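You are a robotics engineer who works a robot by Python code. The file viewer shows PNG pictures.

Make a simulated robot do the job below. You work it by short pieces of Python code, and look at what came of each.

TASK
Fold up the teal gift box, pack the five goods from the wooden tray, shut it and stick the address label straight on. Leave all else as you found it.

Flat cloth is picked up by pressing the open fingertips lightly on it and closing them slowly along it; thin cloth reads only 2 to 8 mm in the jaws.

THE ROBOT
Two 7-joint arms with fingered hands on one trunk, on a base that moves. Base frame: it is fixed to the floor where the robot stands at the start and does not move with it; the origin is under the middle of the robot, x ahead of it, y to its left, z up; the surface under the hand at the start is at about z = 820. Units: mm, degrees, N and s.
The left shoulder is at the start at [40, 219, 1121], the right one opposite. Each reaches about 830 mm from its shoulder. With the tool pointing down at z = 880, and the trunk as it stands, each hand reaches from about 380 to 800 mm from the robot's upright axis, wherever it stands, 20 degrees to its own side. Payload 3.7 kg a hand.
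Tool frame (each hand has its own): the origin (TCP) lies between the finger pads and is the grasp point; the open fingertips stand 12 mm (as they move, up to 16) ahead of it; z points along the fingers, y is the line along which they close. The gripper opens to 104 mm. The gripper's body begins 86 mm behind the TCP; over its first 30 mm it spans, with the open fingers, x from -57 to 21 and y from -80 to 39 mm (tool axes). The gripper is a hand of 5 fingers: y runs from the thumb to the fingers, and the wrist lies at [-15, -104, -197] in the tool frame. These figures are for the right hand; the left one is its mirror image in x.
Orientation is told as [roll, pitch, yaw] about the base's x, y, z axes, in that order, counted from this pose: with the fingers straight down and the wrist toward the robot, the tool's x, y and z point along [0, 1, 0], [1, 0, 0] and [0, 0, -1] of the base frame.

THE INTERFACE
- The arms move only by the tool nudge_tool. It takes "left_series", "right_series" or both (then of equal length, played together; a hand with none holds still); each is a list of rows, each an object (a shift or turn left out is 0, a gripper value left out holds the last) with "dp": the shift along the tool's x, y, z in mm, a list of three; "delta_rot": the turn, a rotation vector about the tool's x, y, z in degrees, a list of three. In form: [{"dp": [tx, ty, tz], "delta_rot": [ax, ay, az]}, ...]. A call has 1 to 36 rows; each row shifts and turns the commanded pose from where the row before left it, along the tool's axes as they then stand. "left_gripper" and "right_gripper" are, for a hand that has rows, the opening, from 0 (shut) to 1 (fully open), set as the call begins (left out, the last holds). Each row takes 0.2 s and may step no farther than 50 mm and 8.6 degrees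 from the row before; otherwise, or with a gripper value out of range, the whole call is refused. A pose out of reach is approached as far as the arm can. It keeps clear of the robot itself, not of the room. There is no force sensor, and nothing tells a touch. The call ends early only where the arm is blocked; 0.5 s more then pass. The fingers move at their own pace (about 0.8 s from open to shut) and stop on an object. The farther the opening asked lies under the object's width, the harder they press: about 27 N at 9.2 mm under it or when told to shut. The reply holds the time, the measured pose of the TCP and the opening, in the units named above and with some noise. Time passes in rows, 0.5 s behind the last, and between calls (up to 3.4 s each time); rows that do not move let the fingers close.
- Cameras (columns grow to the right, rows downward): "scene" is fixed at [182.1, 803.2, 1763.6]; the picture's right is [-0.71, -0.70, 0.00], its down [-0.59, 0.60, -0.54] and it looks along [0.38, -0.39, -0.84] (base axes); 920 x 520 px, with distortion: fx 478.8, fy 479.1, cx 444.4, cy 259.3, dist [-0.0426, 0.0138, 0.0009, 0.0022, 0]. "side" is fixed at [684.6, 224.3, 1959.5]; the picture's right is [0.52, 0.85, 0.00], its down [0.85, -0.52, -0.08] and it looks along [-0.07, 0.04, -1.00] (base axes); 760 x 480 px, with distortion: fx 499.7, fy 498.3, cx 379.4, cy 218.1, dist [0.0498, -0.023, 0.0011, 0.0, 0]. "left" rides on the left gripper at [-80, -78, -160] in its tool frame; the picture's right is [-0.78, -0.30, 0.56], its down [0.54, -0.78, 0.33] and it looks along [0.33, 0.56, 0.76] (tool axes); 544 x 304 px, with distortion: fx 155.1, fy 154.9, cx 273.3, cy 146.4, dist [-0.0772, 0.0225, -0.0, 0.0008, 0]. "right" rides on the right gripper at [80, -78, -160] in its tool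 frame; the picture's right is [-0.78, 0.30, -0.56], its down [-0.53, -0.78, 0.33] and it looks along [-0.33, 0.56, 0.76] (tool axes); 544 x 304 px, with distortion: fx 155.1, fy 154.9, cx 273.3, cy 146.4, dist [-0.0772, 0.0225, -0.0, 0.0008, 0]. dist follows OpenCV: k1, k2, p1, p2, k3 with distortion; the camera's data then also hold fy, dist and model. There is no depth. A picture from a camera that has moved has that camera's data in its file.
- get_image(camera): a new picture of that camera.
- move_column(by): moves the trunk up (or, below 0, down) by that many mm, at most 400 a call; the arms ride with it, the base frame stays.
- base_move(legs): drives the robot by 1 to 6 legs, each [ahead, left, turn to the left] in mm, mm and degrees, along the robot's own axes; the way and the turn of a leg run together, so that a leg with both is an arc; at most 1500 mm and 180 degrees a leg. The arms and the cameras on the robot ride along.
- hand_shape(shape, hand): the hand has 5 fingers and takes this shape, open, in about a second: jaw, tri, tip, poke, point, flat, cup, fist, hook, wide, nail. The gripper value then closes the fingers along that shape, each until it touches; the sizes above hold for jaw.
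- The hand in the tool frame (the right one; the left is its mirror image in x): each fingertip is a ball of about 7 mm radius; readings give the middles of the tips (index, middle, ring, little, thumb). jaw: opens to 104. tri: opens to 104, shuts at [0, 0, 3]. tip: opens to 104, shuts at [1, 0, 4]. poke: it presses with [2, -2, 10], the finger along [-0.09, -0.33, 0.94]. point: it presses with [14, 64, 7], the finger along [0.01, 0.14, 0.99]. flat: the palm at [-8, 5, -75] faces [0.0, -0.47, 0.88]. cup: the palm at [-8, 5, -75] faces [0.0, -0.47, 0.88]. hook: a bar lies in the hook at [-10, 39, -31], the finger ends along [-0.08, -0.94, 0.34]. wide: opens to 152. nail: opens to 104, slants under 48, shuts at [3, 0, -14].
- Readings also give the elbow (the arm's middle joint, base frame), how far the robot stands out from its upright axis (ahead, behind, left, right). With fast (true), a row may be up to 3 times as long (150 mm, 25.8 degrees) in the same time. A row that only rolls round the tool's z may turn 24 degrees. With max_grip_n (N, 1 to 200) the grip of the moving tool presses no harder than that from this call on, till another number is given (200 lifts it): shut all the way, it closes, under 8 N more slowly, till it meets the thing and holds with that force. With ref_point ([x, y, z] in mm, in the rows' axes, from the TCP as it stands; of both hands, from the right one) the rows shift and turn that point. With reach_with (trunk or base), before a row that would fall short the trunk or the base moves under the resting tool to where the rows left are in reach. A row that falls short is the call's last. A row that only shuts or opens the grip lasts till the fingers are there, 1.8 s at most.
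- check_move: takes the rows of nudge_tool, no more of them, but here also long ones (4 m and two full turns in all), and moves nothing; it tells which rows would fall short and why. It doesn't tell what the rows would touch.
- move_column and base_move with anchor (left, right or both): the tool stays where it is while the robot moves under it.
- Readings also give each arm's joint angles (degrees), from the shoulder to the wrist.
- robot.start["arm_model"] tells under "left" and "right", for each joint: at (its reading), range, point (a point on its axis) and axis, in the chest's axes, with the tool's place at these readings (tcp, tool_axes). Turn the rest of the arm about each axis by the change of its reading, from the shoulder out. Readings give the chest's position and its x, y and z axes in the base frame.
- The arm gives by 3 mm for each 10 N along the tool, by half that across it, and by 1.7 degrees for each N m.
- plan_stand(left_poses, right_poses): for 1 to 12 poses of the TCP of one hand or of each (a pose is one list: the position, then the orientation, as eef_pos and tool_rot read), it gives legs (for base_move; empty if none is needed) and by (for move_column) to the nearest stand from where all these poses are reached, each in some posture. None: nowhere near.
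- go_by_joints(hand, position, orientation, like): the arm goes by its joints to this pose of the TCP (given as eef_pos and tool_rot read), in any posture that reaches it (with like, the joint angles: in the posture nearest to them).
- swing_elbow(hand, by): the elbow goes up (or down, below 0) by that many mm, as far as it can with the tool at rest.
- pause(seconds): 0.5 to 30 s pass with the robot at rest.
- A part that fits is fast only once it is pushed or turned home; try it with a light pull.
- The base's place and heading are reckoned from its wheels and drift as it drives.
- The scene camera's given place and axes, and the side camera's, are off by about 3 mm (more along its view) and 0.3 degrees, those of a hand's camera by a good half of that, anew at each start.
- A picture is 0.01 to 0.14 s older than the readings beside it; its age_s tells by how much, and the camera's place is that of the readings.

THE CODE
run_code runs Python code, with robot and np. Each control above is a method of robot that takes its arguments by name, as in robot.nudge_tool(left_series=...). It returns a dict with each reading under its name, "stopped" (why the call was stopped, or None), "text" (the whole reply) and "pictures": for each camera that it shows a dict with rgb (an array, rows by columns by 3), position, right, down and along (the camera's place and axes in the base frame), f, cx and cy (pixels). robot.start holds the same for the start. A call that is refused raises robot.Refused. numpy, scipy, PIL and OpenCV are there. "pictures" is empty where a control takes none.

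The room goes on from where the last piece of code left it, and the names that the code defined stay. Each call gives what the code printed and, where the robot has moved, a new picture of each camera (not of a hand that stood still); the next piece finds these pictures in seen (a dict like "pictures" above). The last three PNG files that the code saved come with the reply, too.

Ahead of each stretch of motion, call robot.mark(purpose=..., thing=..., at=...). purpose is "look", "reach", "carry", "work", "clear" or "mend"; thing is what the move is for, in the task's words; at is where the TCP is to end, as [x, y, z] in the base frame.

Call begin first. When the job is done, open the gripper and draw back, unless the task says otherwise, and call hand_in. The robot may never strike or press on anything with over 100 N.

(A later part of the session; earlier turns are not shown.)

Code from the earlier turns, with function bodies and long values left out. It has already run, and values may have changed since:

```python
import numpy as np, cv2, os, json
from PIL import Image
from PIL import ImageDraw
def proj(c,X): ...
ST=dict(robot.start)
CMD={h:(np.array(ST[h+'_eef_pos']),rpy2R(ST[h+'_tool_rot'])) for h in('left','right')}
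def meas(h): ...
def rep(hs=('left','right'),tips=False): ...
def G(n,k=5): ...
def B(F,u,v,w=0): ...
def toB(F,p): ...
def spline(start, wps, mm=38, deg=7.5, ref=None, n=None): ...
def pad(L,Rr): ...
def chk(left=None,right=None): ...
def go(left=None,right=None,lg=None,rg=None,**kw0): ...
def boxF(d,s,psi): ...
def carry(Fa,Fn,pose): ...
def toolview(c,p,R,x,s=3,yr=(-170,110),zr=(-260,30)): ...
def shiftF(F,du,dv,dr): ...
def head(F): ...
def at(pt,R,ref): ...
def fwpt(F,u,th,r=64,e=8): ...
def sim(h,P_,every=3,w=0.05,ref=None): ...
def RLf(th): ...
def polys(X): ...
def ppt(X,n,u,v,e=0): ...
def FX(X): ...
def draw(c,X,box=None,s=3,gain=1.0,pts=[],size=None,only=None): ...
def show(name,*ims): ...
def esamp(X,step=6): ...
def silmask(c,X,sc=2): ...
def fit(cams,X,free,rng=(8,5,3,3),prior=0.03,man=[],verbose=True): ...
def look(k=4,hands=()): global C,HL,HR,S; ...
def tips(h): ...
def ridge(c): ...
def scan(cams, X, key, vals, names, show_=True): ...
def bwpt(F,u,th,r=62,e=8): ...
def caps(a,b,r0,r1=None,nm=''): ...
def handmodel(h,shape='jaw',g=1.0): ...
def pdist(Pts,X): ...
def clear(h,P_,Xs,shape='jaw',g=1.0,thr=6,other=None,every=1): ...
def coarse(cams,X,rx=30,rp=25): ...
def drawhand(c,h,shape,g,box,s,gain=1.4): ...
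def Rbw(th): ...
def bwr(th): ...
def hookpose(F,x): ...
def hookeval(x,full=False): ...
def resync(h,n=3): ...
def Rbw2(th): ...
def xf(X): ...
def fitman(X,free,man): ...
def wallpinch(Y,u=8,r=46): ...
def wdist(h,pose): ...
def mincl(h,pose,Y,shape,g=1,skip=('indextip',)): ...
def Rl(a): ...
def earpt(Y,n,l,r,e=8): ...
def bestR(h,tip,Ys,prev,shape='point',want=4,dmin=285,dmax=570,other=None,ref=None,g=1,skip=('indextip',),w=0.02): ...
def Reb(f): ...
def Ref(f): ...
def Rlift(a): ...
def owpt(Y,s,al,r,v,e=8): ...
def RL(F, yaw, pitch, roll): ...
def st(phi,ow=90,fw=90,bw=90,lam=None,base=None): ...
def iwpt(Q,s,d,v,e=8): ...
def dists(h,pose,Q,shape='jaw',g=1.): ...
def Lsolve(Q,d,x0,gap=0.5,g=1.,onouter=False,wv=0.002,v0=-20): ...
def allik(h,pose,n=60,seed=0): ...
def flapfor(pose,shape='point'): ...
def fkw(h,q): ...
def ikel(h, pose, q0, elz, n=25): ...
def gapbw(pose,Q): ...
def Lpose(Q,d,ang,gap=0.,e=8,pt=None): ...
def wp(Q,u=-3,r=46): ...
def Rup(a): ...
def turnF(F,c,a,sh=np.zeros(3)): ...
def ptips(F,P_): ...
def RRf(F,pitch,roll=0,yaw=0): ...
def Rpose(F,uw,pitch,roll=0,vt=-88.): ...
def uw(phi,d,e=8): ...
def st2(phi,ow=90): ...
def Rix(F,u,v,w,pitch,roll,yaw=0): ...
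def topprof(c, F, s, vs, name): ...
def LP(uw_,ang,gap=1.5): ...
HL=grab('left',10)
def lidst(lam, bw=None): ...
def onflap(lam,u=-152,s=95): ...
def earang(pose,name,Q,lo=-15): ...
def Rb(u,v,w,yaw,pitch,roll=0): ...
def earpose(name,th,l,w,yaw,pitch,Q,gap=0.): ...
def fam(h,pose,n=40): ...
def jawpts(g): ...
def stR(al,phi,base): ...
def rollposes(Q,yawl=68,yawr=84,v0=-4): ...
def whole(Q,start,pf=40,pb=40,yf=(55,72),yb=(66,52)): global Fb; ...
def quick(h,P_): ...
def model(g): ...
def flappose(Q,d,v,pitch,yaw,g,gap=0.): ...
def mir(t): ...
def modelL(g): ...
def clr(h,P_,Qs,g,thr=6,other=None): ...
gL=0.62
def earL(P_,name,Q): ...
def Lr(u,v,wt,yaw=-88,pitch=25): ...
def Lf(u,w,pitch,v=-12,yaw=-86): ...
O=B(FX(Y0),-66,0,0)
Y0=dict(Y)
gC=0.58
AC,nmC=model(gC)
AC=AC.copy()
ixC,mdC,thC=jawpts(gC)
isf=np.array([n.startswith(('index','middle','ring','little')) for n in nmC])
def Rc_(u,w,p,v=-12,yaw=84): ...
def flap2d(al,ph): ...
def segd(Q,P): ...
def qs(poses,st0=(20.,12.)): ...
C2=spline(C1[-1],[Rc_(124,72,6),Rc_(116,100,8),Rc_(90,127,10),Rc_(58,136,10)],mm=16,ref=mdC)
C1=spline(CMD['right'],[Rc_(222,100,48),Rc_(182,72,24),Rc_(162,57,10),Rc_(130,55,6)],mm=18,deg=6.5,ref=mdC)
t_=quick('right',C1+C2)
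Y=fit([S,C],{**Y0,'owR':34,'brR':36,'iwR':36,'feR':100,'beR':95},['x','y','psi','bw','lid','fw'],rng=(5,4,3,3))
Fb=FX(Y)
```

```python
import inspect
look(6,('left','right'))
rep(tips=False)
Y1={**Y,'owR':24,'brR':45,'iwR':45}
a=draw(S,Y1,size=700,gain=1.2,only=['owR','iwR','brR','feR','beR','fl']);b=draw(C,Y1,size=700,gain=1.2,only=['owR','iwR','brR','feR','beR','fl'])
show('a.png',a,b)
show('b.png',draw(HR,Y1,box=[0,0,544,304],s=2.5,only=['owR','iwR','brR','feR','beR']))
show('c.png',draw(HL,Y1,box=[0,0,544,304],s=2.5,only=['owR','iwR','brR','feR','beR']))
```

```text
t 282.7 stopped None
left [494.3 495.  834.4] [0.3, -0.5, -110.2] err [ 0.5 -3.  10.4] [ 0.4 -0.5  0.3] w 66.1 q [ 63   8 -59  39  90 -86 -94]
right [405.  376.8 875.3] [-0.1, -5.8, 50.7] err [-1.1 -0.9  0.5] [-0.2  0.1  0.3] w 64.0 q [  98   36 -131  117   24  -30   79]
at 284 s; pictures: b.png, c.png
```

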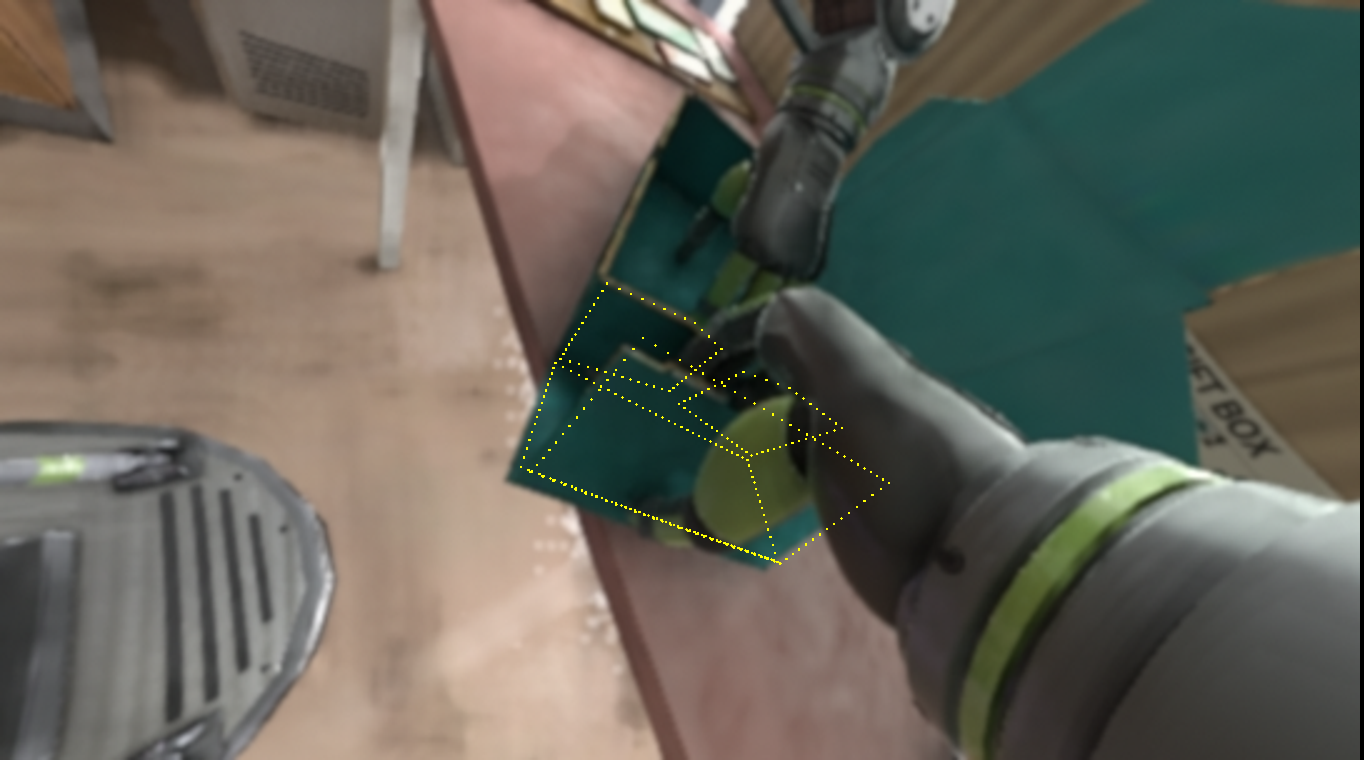

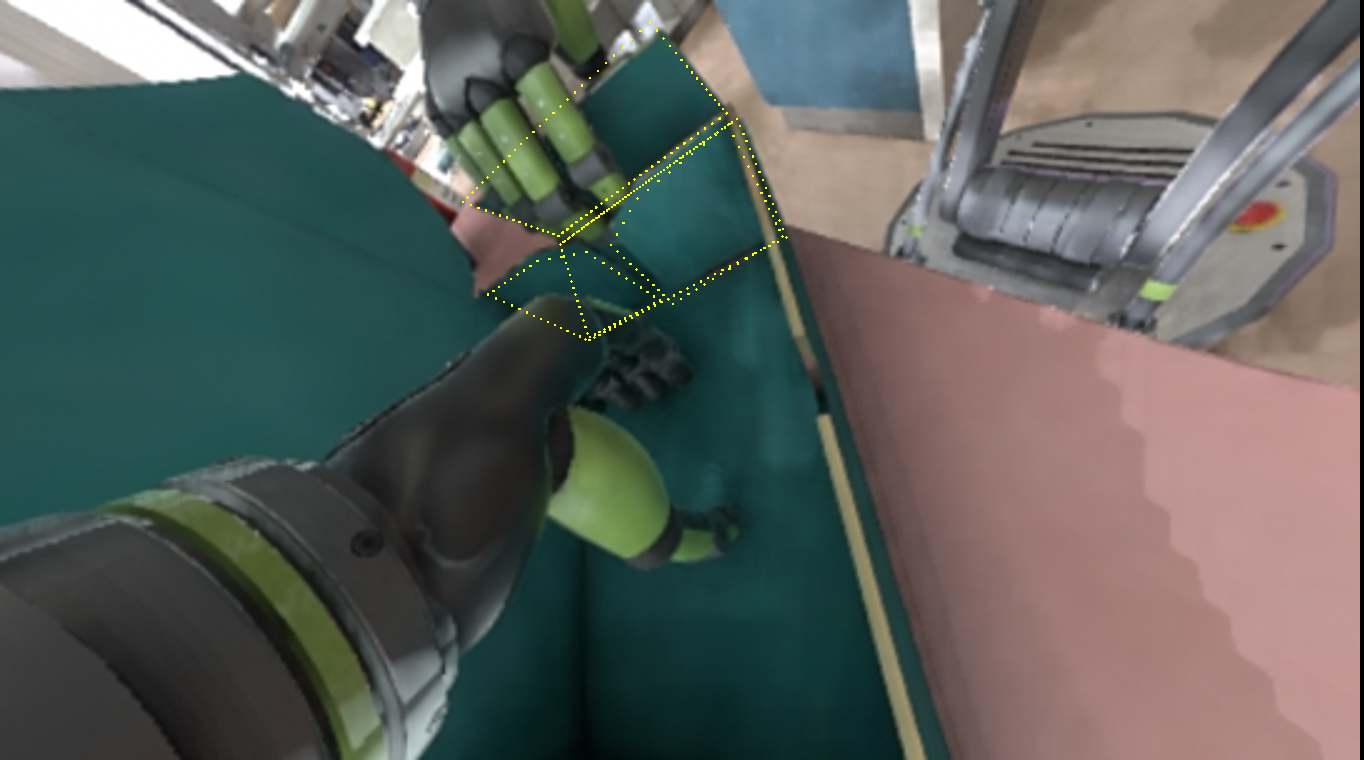

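```python
print(a.shape,b.shape)
pts=np.vstack([polys(Y1)[n] for n in ['owR','iwR','feR','beR']])
def bx(c,pts,m=25):
    uv=proj(c,pts);H,W=c['rgb'].shape[:2]
    return [int(max(0,uv[:,0].min()-m)),int(max(0,uv[:,1].min()-m)),int(min(W,uv[:,0].max()+m)),int(min(H,uv[:,1].max()+m))]
a=draw(S,Y1,box=bx(S,pts),size=600,gain=1.2,only=['owR','iwR','brR','feR','beR','fl']);b=draw(C,Y1,box=bx(C,pts),size=600,gain=1.2,only=['owR','iwR','brR','feR','beR','fl'])
show('a.png',a,b)
show('b.png',draw(S,Y1,box=[0,0,760,480],s=1.8,only=[]))
show('c.png',draw(C,Y1,box=[0,0,920,520],s=1.5,only=[]))
```

```text
(700, 1406, 3) (700, 788, 3)
at 284 s; pictures: a.png, b.png, c.png
```

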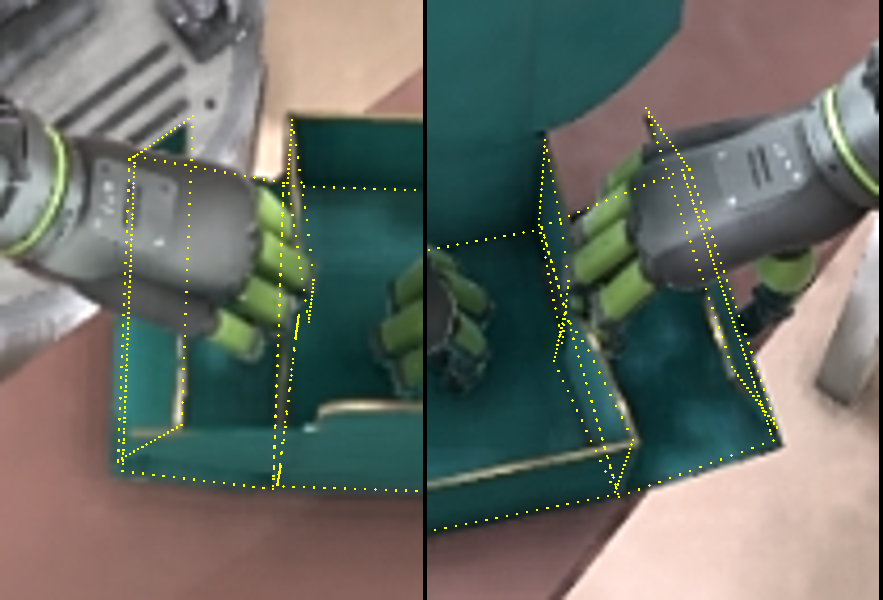

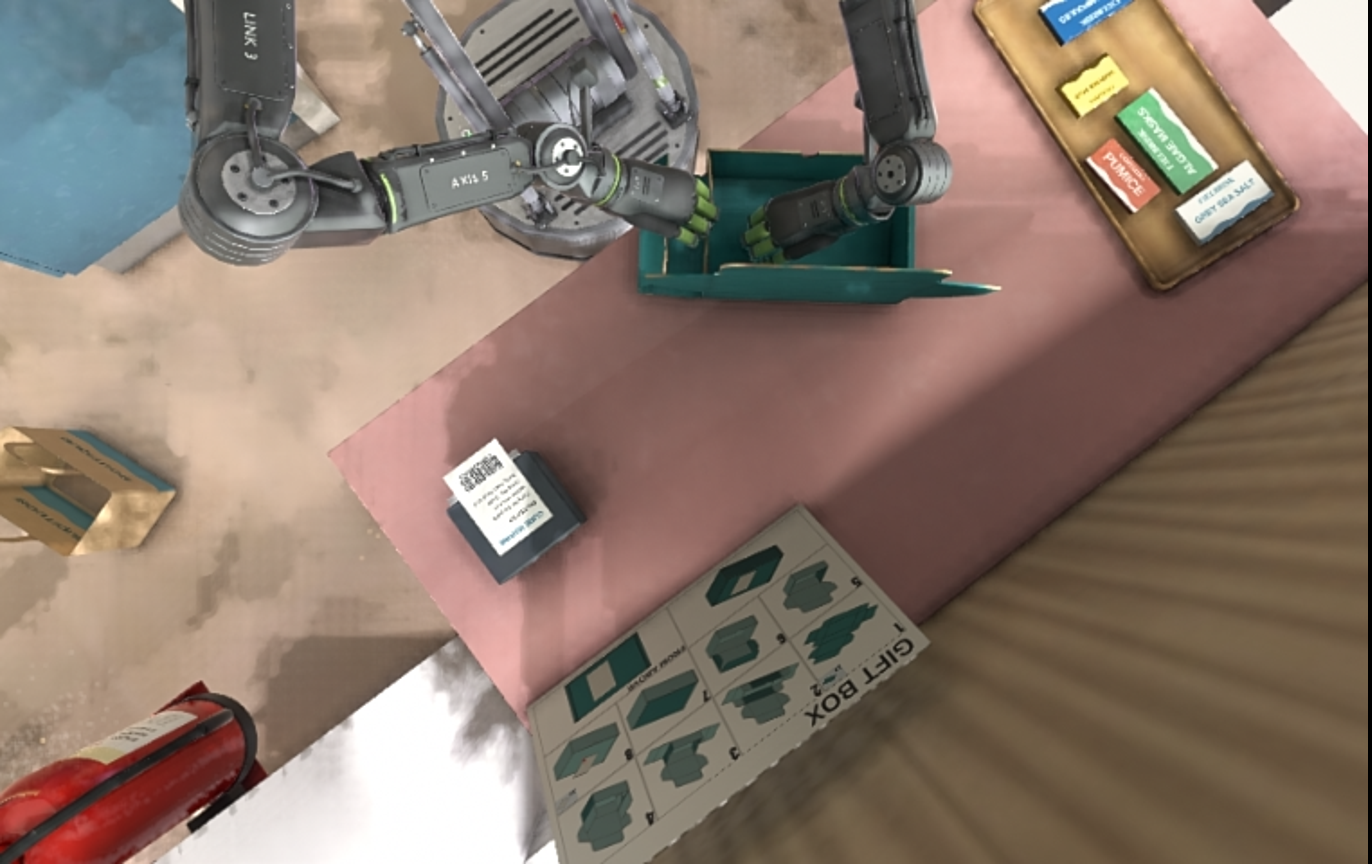

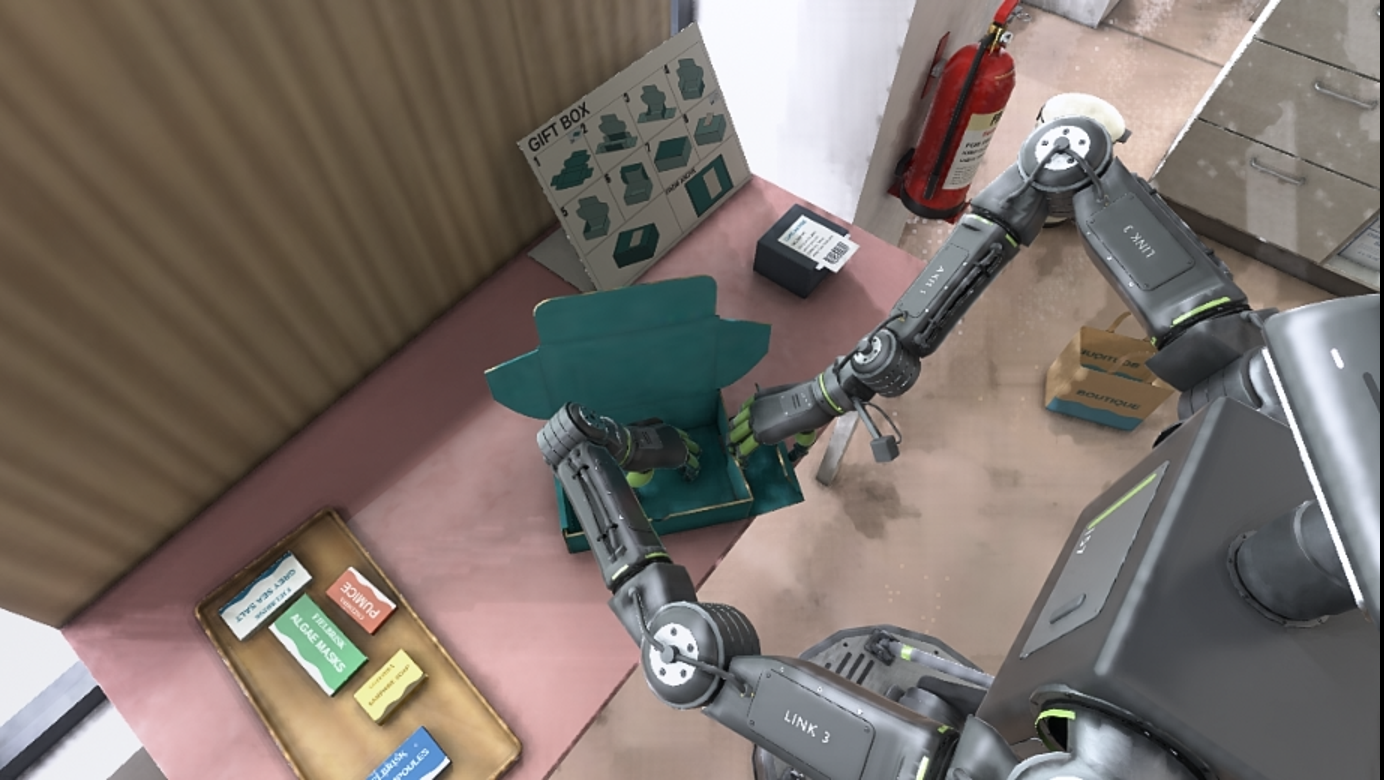

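```python
Y1={**Y,'owR':20,'brR':45,'iwR':45}
man=[(HR,'owR',206.5,-79.5,np.array([508,479])/2.5-.5),(HR,'iwR',292.5,-72.5,np.array([623,346])/2.5-.5)]
Y2=fit([S,C,HR],Y1,['x','y','psi','owR','brR','iwR','fw','bw'],rng=(4,3,3),man=man)
for k,nm in(('feR',['feR']),('beR',['beR'])):
    scan([S,C,HL,HR],Y2,k,np.arange(70,125,1.),nm)
print(toB(Fb,ppt(Y2,'iwR',292.5,0)),toB(Fb,ppt(Y2,'owR',206.5,0)))
print([np.round(toB(Fb,t)) for t in tips('right')])
on=['owR','iwR','brR','feR','beR','fl']
show('a.png',draw(S,Y2,box=bx(S,pts),size=600,gain=1.2,only=on),draw(C,Y2,box=bx(C,pts),size=600,gain=1.2,only=on))
show('b.png',draw(HR,Y2,box=[180,80,400,250],s=5,only=on,gain=1.3))
```

```text
{'x': (514.4, 0.1), 'y': (506.3, 0.1), 'psi': (-34.0, 0.0), 'owR': (15.3, 0.2), 'brR': (61.9, 1.6), 'iwR': (43.6, 1.6), 'fw': (85.5, 0.2), 'bw': (86.3, 0.0)} n [286, 287, 174] med 0.38 table [144.5  92.2]
feR 94.0 per cam [np.float64(93.0), np.float64(94.0), np.float64(94.0), np.float64(97.0)]
beR 91.0 per cam [np.float64(91.0), np.float64(92.0), np.float64(87.0), np.float64(89.0)]
[163.80575343  -0.41920837  97.22606793] [203.384555    -0.60200755  22.6255871 ]
[array([131., -21.,  55.]), array([132.,  -5.,  55.]), array([135.,  12.,  59.]), array([138.,  25.,  69.]), array([212., -22.,  49.])]
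at 284 s; pictures: a.png, b.png
```

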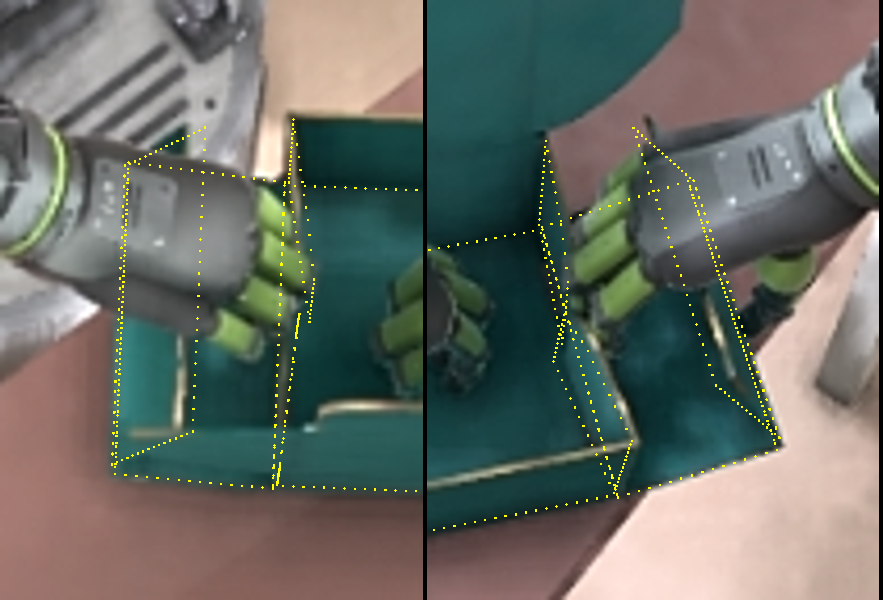

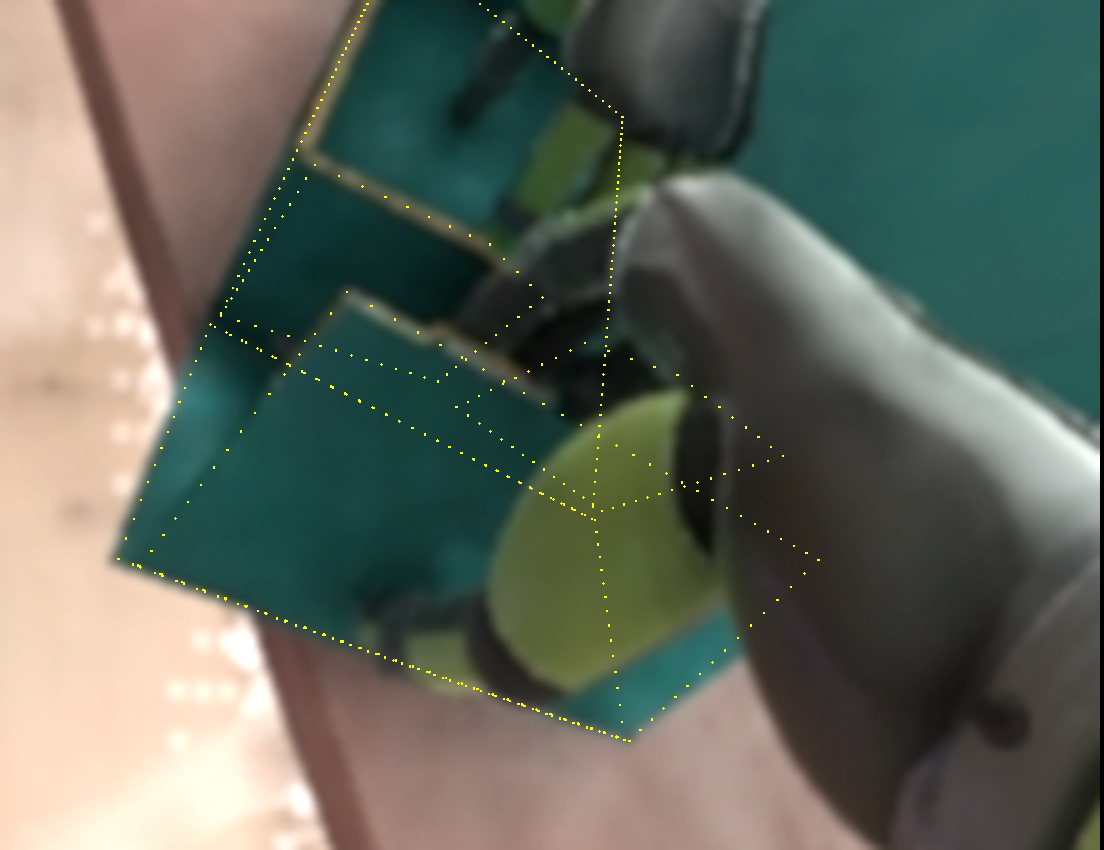

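```python
Y={**Y,'x':Y2['x'],'y':Y2['y'],'psi':Y2['psi'],'owR':15.3,'brR':50,'iwR':50,'feR':94,'beR':91}
Fb=FX(Y);hb=head(Fb);U_,V_=Fb[1],Fb[2]
def side(items,name,ur=(-60,330),wr=(-20,260),s=3,ax=0,F=None):
    F=F or Fb
    im=Image.new('RGB',(int((ur[1]-ur[0])*s),int((wr[1]-wr[0])*s)),'white');d=ImageDraw.Draw(im)
    P=lambda q:((q[ax]-ur[0])*s,(wr[1]-q[2])*s)
    for u in range(-400,400,20):d.line([((u-ur[0])*s,0),((u-ur[0])*s,im.size[1])],fill=(235,235,235));d.text(((u-ur[0])*s,2),str(u),fill='gray')
    for w in range(-100,400,20):d.line([(0,(wr[1]-w)*s),(im.size[0],(wr[1]-w)*s)],fill=(235,235,235));d.text((2,(wr[1]-w)*s),str(w),fill='gray')
    for it in items:
        if it[0]=='box':
            for n,P_ in polys(it[1]).items():
                if len(it)>3 and n not in it[3]:continue
                q=[P(toB(F,p)) for p in P_];d.line(q+[q[0]],fill=it[2],width=2)
        else:
            h,pose,g,col=it;A,nm=(modelL if h=='left' else model)(g);W=pose[0]+A[:,:3]@pose[1].T
            for w,r in zip(W,A[:,3]):
                x,y=P(toB(F,w));d.ellipse([x-r*s,y-r*s,x+r*s,y+r*s],outline=col)
    im.save(name)
side([('box',Y,'teal'),('right',meas('right'),gC,'red'),('left',meas('left'),gL,'blue'),('right',Rc_(128,60,-18),gC,'orange')],'a.png')
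A,nm=model(gC);print([(n,np.round(a).tolist()) for n,a in zip(nm,A)])
```

```text
[(np.str_('palm'), [2.0, -40.0, -117.0, 16.0]), (np.str_('palm'), [3.0, -32.0, -112.0, 16.0]), (np.str_('palm'), [4.0, -24.0, -108.0, 15.0]), (np.str_('palm'), [5.0, -16.0, -103.0, 15.0]), (np.str_('palm'), [5.0, -8.0, -99.0, 15.0]), (np.str_('palm'), [6.0, 0.0, -94.0, 14.0]), (np.str_('palm'), [7.0, 8.0, -90.0, 14.0]), (np.str_('palm'), [8.0, 16.0, -85.0, 14.0]), (np.str_('palm'), [8.0, 24.0, -81.0, 13.0]), (np.str_('palm'), [9.0, 32.0, -76.0, 13.0]), (np.str_('palm'), [-14.0, -40.0, -117.0, 16.0]), (np.str_('palm'), [-15.0, -32.0, -112.0, 16.0]), (np.str_('palm'), [-15.0, -24.0, -108.0, 15.0]), (np.str_('palm'), [-15.0, -16.0, -103.0, 15.0]), (np.str_('palm'), [-15.0, -8.0, -99.0, 15.0]), (np.str_('palm'), [-15.0, 0.0, -94.0, 14.0]), (np.str_('palm'), [-15.0, 8.0, -90.0, 14.0]), (np.str_('palm'), [-15.0, 16.0, -85.0, 14.0]), (np.str_('palm'), [-15.0, 24.0, -81.0, 13.0]), (np.str_('palm'), [-15.0, 32.0, -76.0, 13.0]), (np.str_('palm'), [-33.0, -40.0, -117.0, 16.0]), (np.str_('palm'), [-34.0, -32.0, -112.0, 16.0]), (np.str_('palm'), [-35.0, -24.0, -108.0, 15.0]), (np.str_('palm'), [-36.0, -16.0, -103.0, 15.0]), (np.str_('palm'), [-37.0, -8.0, -99.0, 15.0]), (np.str_('palm'), [-38.0, 0.0, -94.0, 14.0]), (np.str_('palm'), [-39.0, 8.0, -90.0, 14.0]), (np.str_('palm'), [-40.0, 16.0, -85.0, 14.0]), (np.str_('palm'), [-41.0, 24.0, -81.0, 13.0]), (np.str_('palm'), [-42.0, 32.0, -76.0, 13.0]), (np.str_('flange'), [-15.0, -58.0, -135.0, 35.0]), (np.str_('flange'), [-15.0, -72.0, -153.0, 36.0]), (np.str_('wrist'), [-15.0, -104.0, -197.0, 54.0]), (np.str_('cam'), [80.0, -78.0, -160.0, 24.0]), (np.str_('cam'), [20.0, -72.0, -153.0, 8.0]), (np.str_('cam'), [26.0, -73.0, -154.0, 8.0]), (np.str_('cam'),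 [31.0, -73.0, -155.0, 8.0]), (np.str_('cam'), [37.0, -74.0, -155.0, 8.0]), (np.str_('cam'), [42.0, -75.0, -156.0, 8.0]), (np.str_('cam'), [48.0, -75.0, -157.0, 8.0]), (np.str_('cam'), [53.0, -76.0, -158.0, 8.0]), (np.str_('cam'), [59.0, -77.0, -158.0, 8.0]), (np.str_('cam'), [64.0, -77.0, -159.0, 8.0]), (np.str_('cam'), [70.0, -78.0, -160.0, 8.0]), (np.str_('index'), [9.0, 36.0, -74.0, 10.0]), (np.str_('index'), [9.0, 39.0, -68.0, 10.0]), (np.str_('index'), [9.0, 42.0, -61.0, 10.0]), (np.str_('index'), [9.0, 45.0, -55.0, 10.0]), (np.str_('index'), [9.0, 48.0, -48.0, 9.0]), (np.str_('index'), [9.0, 51.0, -42.0, 9.0]), (np.str_('index'), [9.0, 54.0, -35.0, 9.0]), (np.str_('index'), [9.0, 54.0, -35.0, 9.0]), (np.str_('index'), [9.0, 52.0, -31.0, 9.0]), (np.str_('index'), [8.0, 50.0, -26.0, 9.0]), (np.str_('index'), [8.0, 48.0, -21.0, 8.0]), (np.str_('index'), [8.0, 46.0, -16.0, 8.0]), (np.str_('index'), [7.0, 45.0, -12.0, 8.0]), (np.str_('index'), [7.0, 43.0, -7.0, 8.0]), (np.str_('index'), [7.0, 41.0, -2.0, 7.0]), (np.str_('index'), [6.0, 39.0, 3.0, 7.0]), (np.str_('indextip'), [6.0, 37.0, 3.0, 7.0]), (np.str_('middle'), [-10.0, 36.0, -74.0, 10.0]), (np.str_('middle'), [-10.0, 39.0, -67.0, 10.0]), (np.str_('middle'), [-10.0, 42.0, -61.0, 10.0]), (np.str_('middle'), [-10.0, 45.0, -54.0, 10.0]), (np.str_('middle'), [-10.0, 48.0, -48.0, 9.0]), (np.str_('middle'), [-10.0, 51.0, -41.0, 9.0]), (np.str_('middle'), [-10.0, 54.0, -35.0, 9.0]), (np.str_('middle'), [-10.0, 54.0, -35.0, 9.0]), (np.str_('middle'), [-10.0, 52.0, -30.0, 9.0]), (np.str_('middle'), [-10.0, 50.0, -25.0, 9.0]), (np.str_('middle'), [-10.0, 48.0, -21.0, 8.0]), (np.str_('middle'), [-10.0, 46.0, -16.0, 8.0]), (np.str_('middle'), [-11.0, 45.0, -11.0, 8.0]), (np.str_('middle'), [-11.0, 43.0, -6.0, 8.0]), (np.str_('middle'),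 [-11.0, 41.0, -1.0, 7.0]), (np.str_('middle'), [-11.0, 39.0, 4.0, 7.0]), (np.str_('middletip'), [-11.0, 37.0, 4.0, 7.0]), (np.str_('ring'), [-28.0, 36.0, -75.0, 10.0]), (np.str_('ring'), [-28.0, 39.0, -69.0, 10.0]), (np.str_('ring'), [-28.0, 42.0, -62.0, 10.0]), (np.str_('ring'), [-28.0, 45.0, -56.0, 10.0]), (np.str_('ring'), [-28.0, 48.0, -50.0, 9.0]), (np.str_('ring'), [-28.0, 51.0, -43.0, 9.0]), (np.str_('ring'), [-28.0, 54.0, -37.0, 9.0]), (np.str_('ring'), [-28.0, 54.0, -37.0, 9.0]), (np.str_('ring'), [-28.0, 52.0, -32.0, 9.0]), (np.str_('ring'), [-28.0, 50.0, -28.0, 9.0]), (np.str_('ring'), [-28.0, 48.0, -23.0, 8.0]), (np.str_('ring'), [-28.0, 46.0, -19.0, 8.0]), (np.str_('ring'), [-28.0, 45.0, -14.0, 8.0]), (np.str_('ring'), [-28.0, 43.0, -9.0, 8.0]), (np.str_('ring'), [-28.0, 41.0, -5.0, 7.0]), (np.str_('ring'), [-28.0, 39.0, -0.0, 7.0]), (np.str_('ringtip'), [-28.0, 37.0, 0.0, 7.0]), (np.str_('little'), [-46.0, 36.0, -80.0, 10.0]), (np.str_('little'), [-46.0, 39.0, -74.0, 10.0]), (np.str_('little'), [-46.0, 42.0, -68.0, 10.0]), (np.str_('little'), [-46.0, 45.0, -62.0, 10.0]), (np.str_('little'), [-46.0, 48.0, -57.0, 9.0]), (np.str_('little'), [-46.0, 51.0, -51.0, 9.0]), (np.str_('little'), [-46.0, 54.0, -45.0, 9.0]), (np.str_('little'), [-46.0, 54.0, -45.0, 9.0]), (np.str_('little'), [-46.0, 51.0, -40.0, 9.0]), (np.str_('little'), [-45.0, 49.0, -35.0, 8.0]), (np.str_('little'), [-45.0, 47.0, -31.0, 8.0]), (np.str_('little'), [-44.0, 44.0, -26.0, 8.0]), (np.str_('little'), [-44.0, 42.0, -21.0, 8.0]), (np.str_('little'), [-43.0, 40.0, -16.0, 7.0]), (np.str_('littletip'), [-43.0, 37.0, -16.0, 7.0]), (np.str_('thenar'), [2.0, -25.0, -85.0, 17.0]), (np.str_('thenar'), [4.0, -21.0, -62.0, 19.0]), (np.str_('thenar'), [4.0, -21.0, -62.0, 17.0]), (np.str_('thenar'), [3.0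, -26.0, -54.0, 15.0]), (np.str_('thenar'), [3.0, -31.0, -47.0, 13.0]), (np.str_('thenar'), [2.0, -35.0, -39.0, 11.0]), (np.str_('thumb'), [2.0, -35.0, -39.0, 10.0]), (np.str_('thumb'), [1.0, -37.0, -32.0, 10.0]), (np.str_('thumb'), [1.0, -39.0, -25.0, 9.0]), (np.str_('thumb'), [0.0, -40.0, -17.0, 9.0]), (np.str_('thumb'), [0.0, -40.0, -17.0, 9.0]), (np.str_('thumb'), [0.0, -40.0, -12.0, 8.0]), (np.str_('thumb'), [0.0, -39.0, -6.0, 8.0]), (np.str_('thumb'), [0.0, -38.0, 0.0, 8.0]), (np.str_('thumbtip'), [0.0, -38.0, 2.0, 7.0])]
at 284 s; pictures: a.png
```

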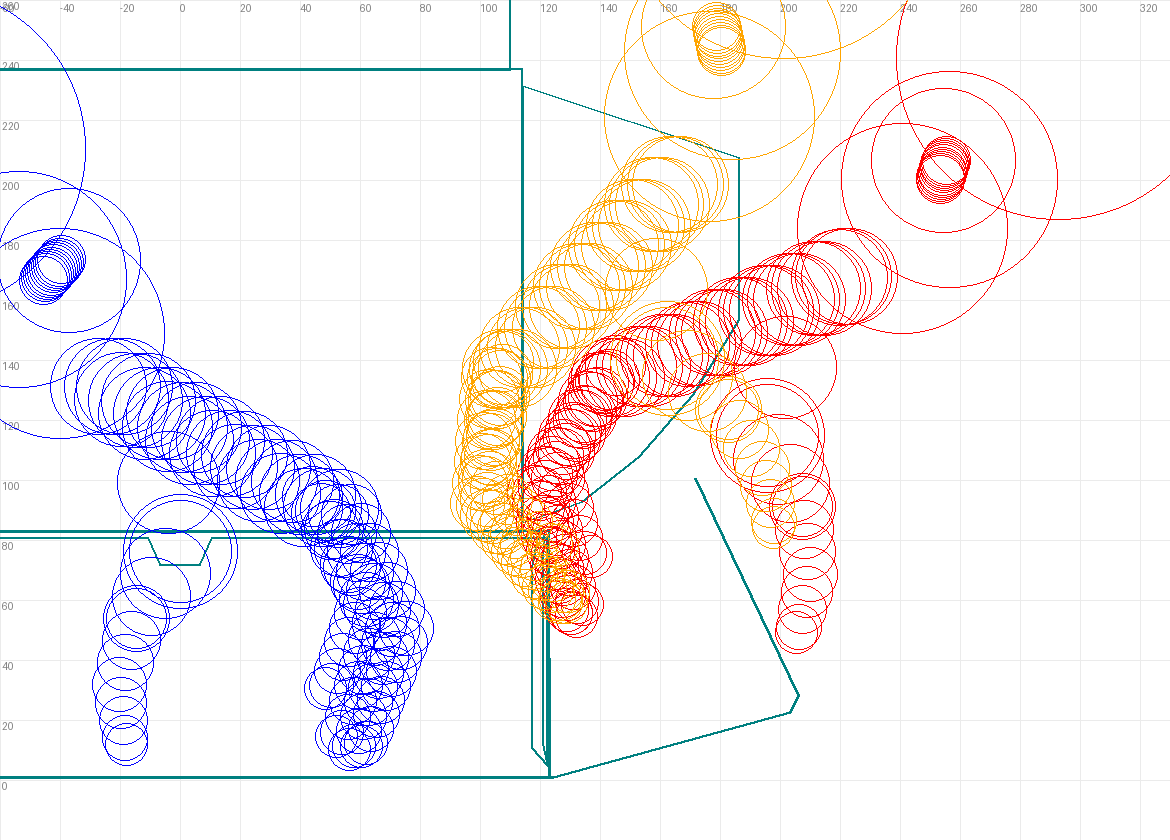

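```python
print(np.round(toB(Fb,CMD['right'][0]+CMD['right'][1]@((ixC+mdC)/2)),1))
refC=(ixC+mdC)/2
D1=spline(CMD['right'],[Rc_(129.5,60,-3),Rc_(127,66,-13)],mm=12,deg=4,ref=refC)
print(len(D1),quick('right',D1))
Qd={**Y,'owR':37,'brR':43,'iwR':43,'feR':108,'beR':108}
clr('right',D1[-1:],Qd,gC,thr=12,other=([meas('left')],gL))
D2=spline(D1[-1],[Rc_(112,88,-8),Rc_(88,113,5),Rc_(60,131,20)],mm=14,deg=4,ref=refC)
print(len(D2),quick('right',D1+D2))
Qe={**Y,'owR':82,'brR':26,'iwR':26,'feR':88,'beR':88}
clr('right',D2[-3:],Qe,gC,thr=14,other=([meas('left')],gL))
side([('box',Qd,'teal'),('box',Qe,'green',['owR','brR','iwR']),('right',D1[-1],gC,'red'),('left',meas('left'),gL,'blue'),('right',D2[-1],gC,'orange')],'a.png')
```

```text
[130.4 -11.7  55. ]
5 every row is in reach
r 0 index-feR 3; little-beR 7; thenar-iwR 9
9 every row is in reach
r 0 little-iwR -8; indextip-HAND 11
r 1 thumbtip-brR 12; littletip-iwR -6; indextip-HAND 11
r 2 thumbtip-brR 11; littletip-iwR 1; indextip-HAND 10
at 284 s; pictures: scene, side, a.png
```

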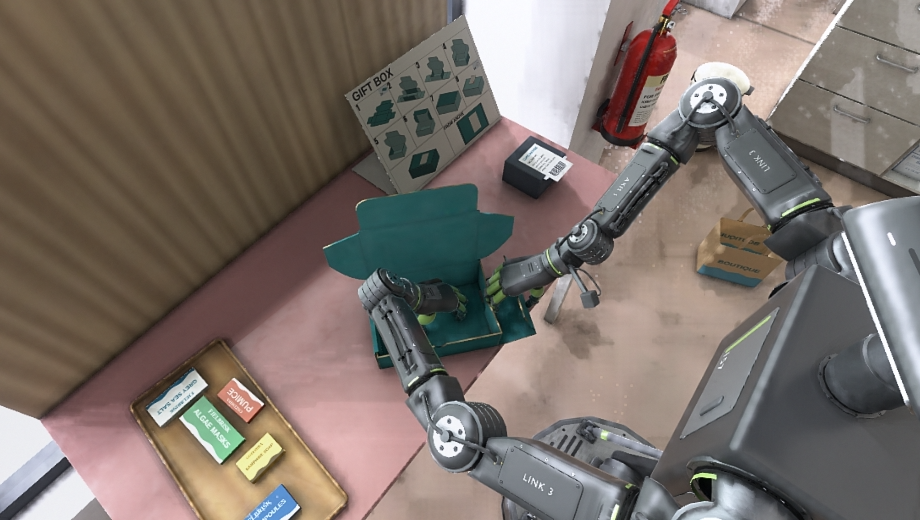

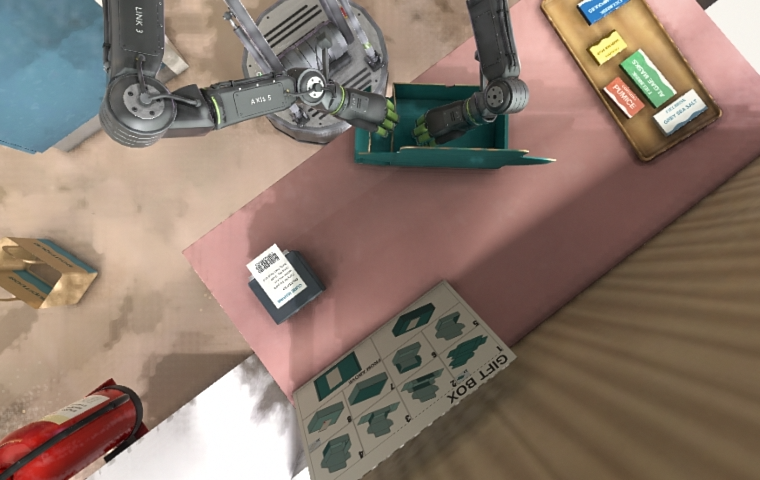

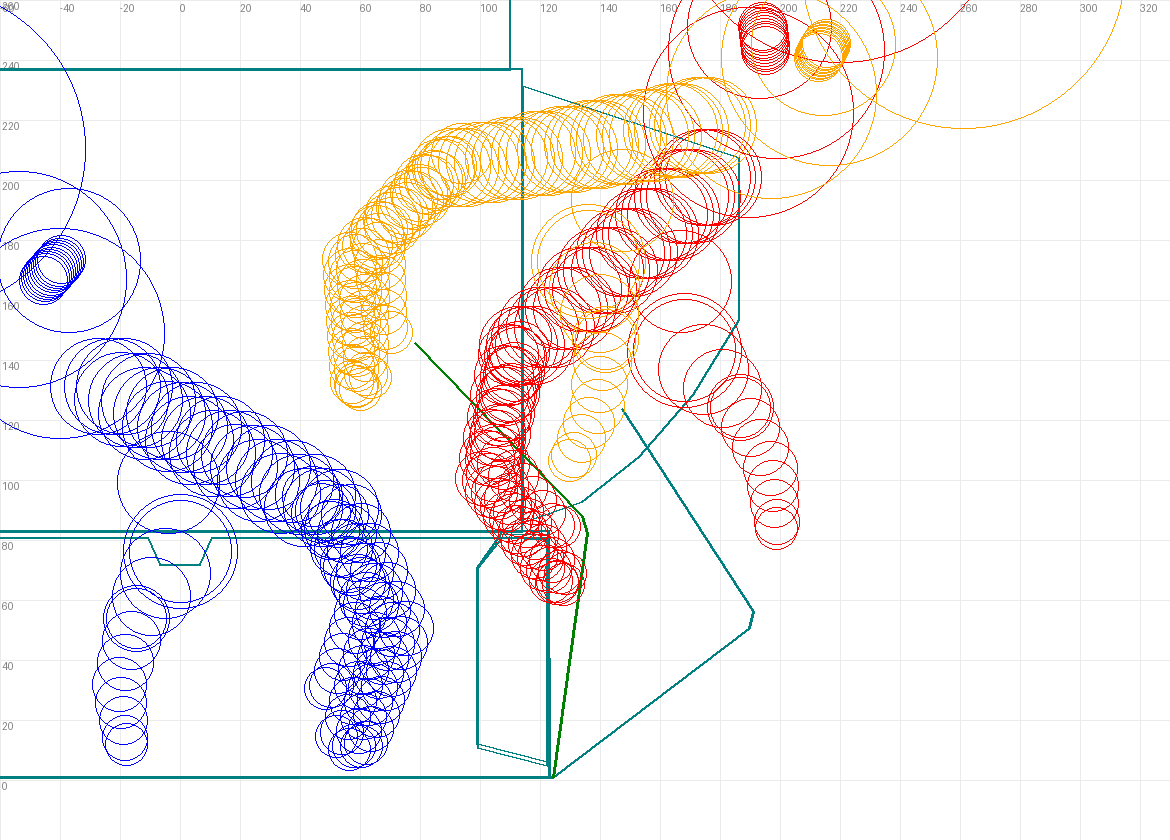

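```python
robot.mark(purpose='work',thing='right side wall of the gift box',at=[float(x) for x in D1[-1][0]])
go(right=D1);rep()
look(4,('right',))
pts=np.vstack([polys(Qd)[n] for n in ['owR','iwR','feR','beR']])
Y2=fit([S,C,HR],{**Y,'owR':33,'brR':45,'iwR':45},['x','y','psi','owR','brR'],rng=(8,5,3,3))
for k,nm in(('feR',['feR']),('beR',['beR'])):
    Y2[k]=scan([S,C,HR],Y2,k,np.arange(70,125,1.),nm)
show('a.png',draw(S,Y2,box=bx(S,pts),size=600,gain=1.2,only=on),draw(C,Y2,box=bx(C,pts),size=600,gain=1.2,only=on))
show('b.png',draw(HR,Y2,box=[150,60,400,270],s=4,only=on,gain=1.3))
```

```text
t 285.6 stopped None
left [495.2 495.6 836.1] [0.2, -0.4, -110.2] err [ 1.4 -2.4 12.1] [ 0.5 -0.4  0.3] w 66.0 q [ 63   8 -59  39  90 -86 -94]
right [408.8 383.8 896.1] [0.1, 12.8, 50.2] err [-0.1  1.4 -1.8] [ 0.2 -0.1  0.1] w 54.1 q [ 113   19 -138  107   78  -28   49]
{'x': (514.2, 0.1), 'y': (506.5, 0.1), 'psi': (-33.8, 0.0), 'owR': (32.5, 0.2), 'brR': (57.3, 1.9)} n [284, 235, 221] med 0.26 table [144.3  92.4]
feR 101.0 per cam [np.float64(114.0), np.float64(101.0), np.float64(102.0)]
beR 93.0 per cam [np.float64(93.0), np.float64(94.0), np.float64(89.0)]
at 286 s; pictures: scene, right, side, a.png, b.png
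```

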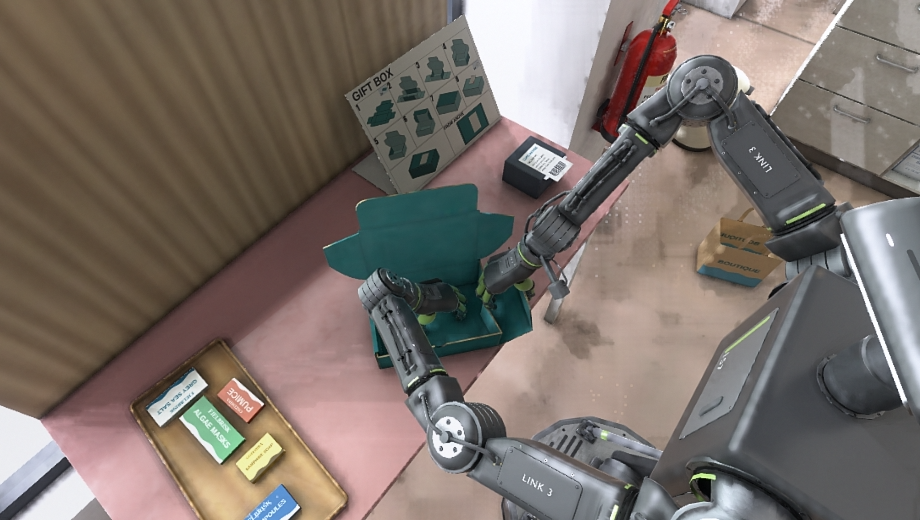

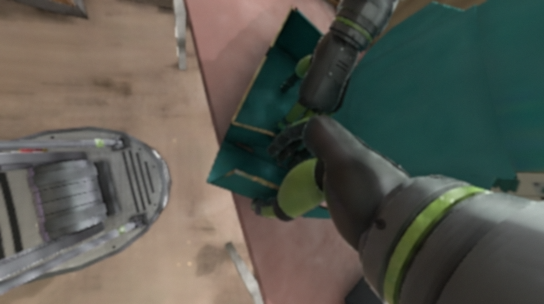

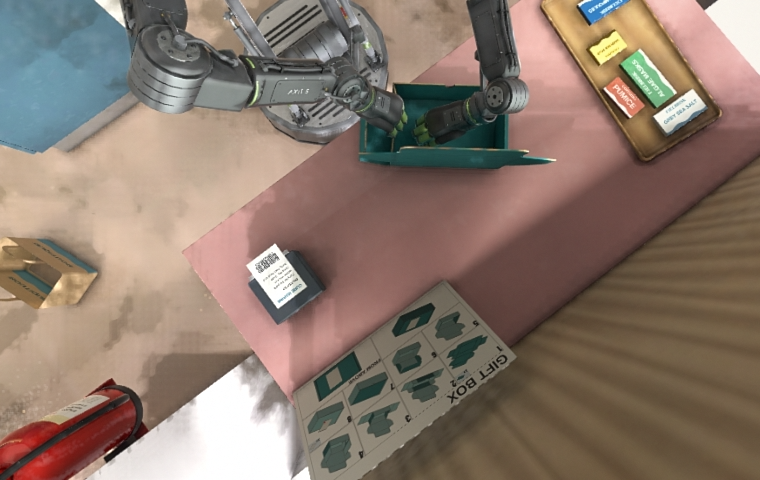

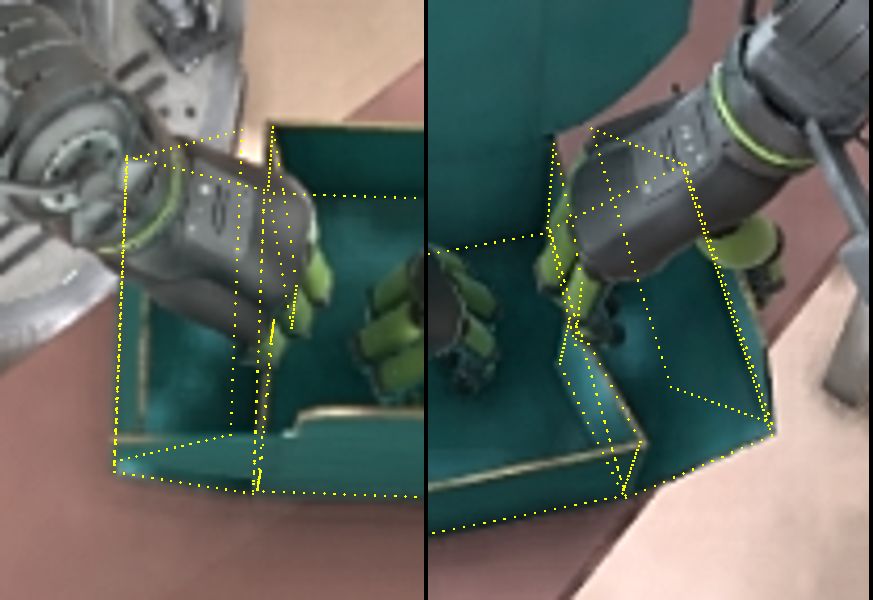

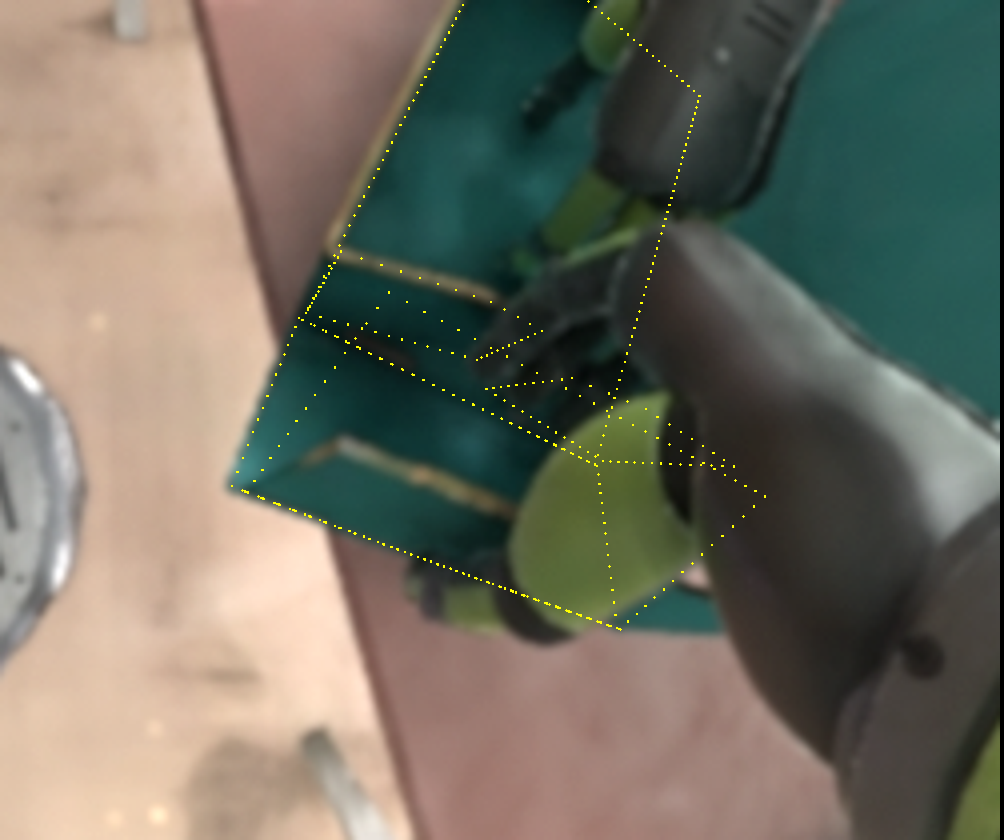

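```python
print(ST['right_fingertips']);print([np.round(toB(Fb,t)) for t in tips('right')])
man=[(HR,'iwR',292.5,-72.5,np.array([150+341/4,60+438/4])-.5)]
Y2=fit([S,C,HR],{**Y2,'brR':30,'iwR':30},['owR','brR'],rng=(4,3,3),man=man)
print(toB(Fb,ppt(Y2,'iwR',292.5,0)),Y2['owR']+Y2['brR']+Y2['iwR'])
show('a.png',draw(S,Y2,box=bx(S,pts),size=600,gain=1.2,only=on),draw(C,Y2,box=bx(C,pts),size=600,gain=1.2,only=on))
side([('box',Y2,'teal'),('right',meas('right'),gC,'red'),('left',meas('left'),gL,'blue')],'b.png')
```

```text
[[5.9, 32.7, 3.6], [-10.8, 33.7, 4.3], [-27.2, 28.0, 0.2], [-42.0, 31.6, -13.1], [-0.5, -37.6, 3.0]]
[array([129., -22.,  65.]), array([130.,  -5.,  64.]), array([136.,  11.,  70.]), array([131.,  26.,  82.]), array([198., -22.,  82.])]
{'owR': (34.5, 0.2), 'brR': (35.1, 0.9)} n [294, 243, 199] med 0.29 table [144.3  92.4]
[1.80731260e+02 1.24301756e-01 1.31944371e+02] 99.63787732758216
at 286 s; pictures: a.png, b.png
```

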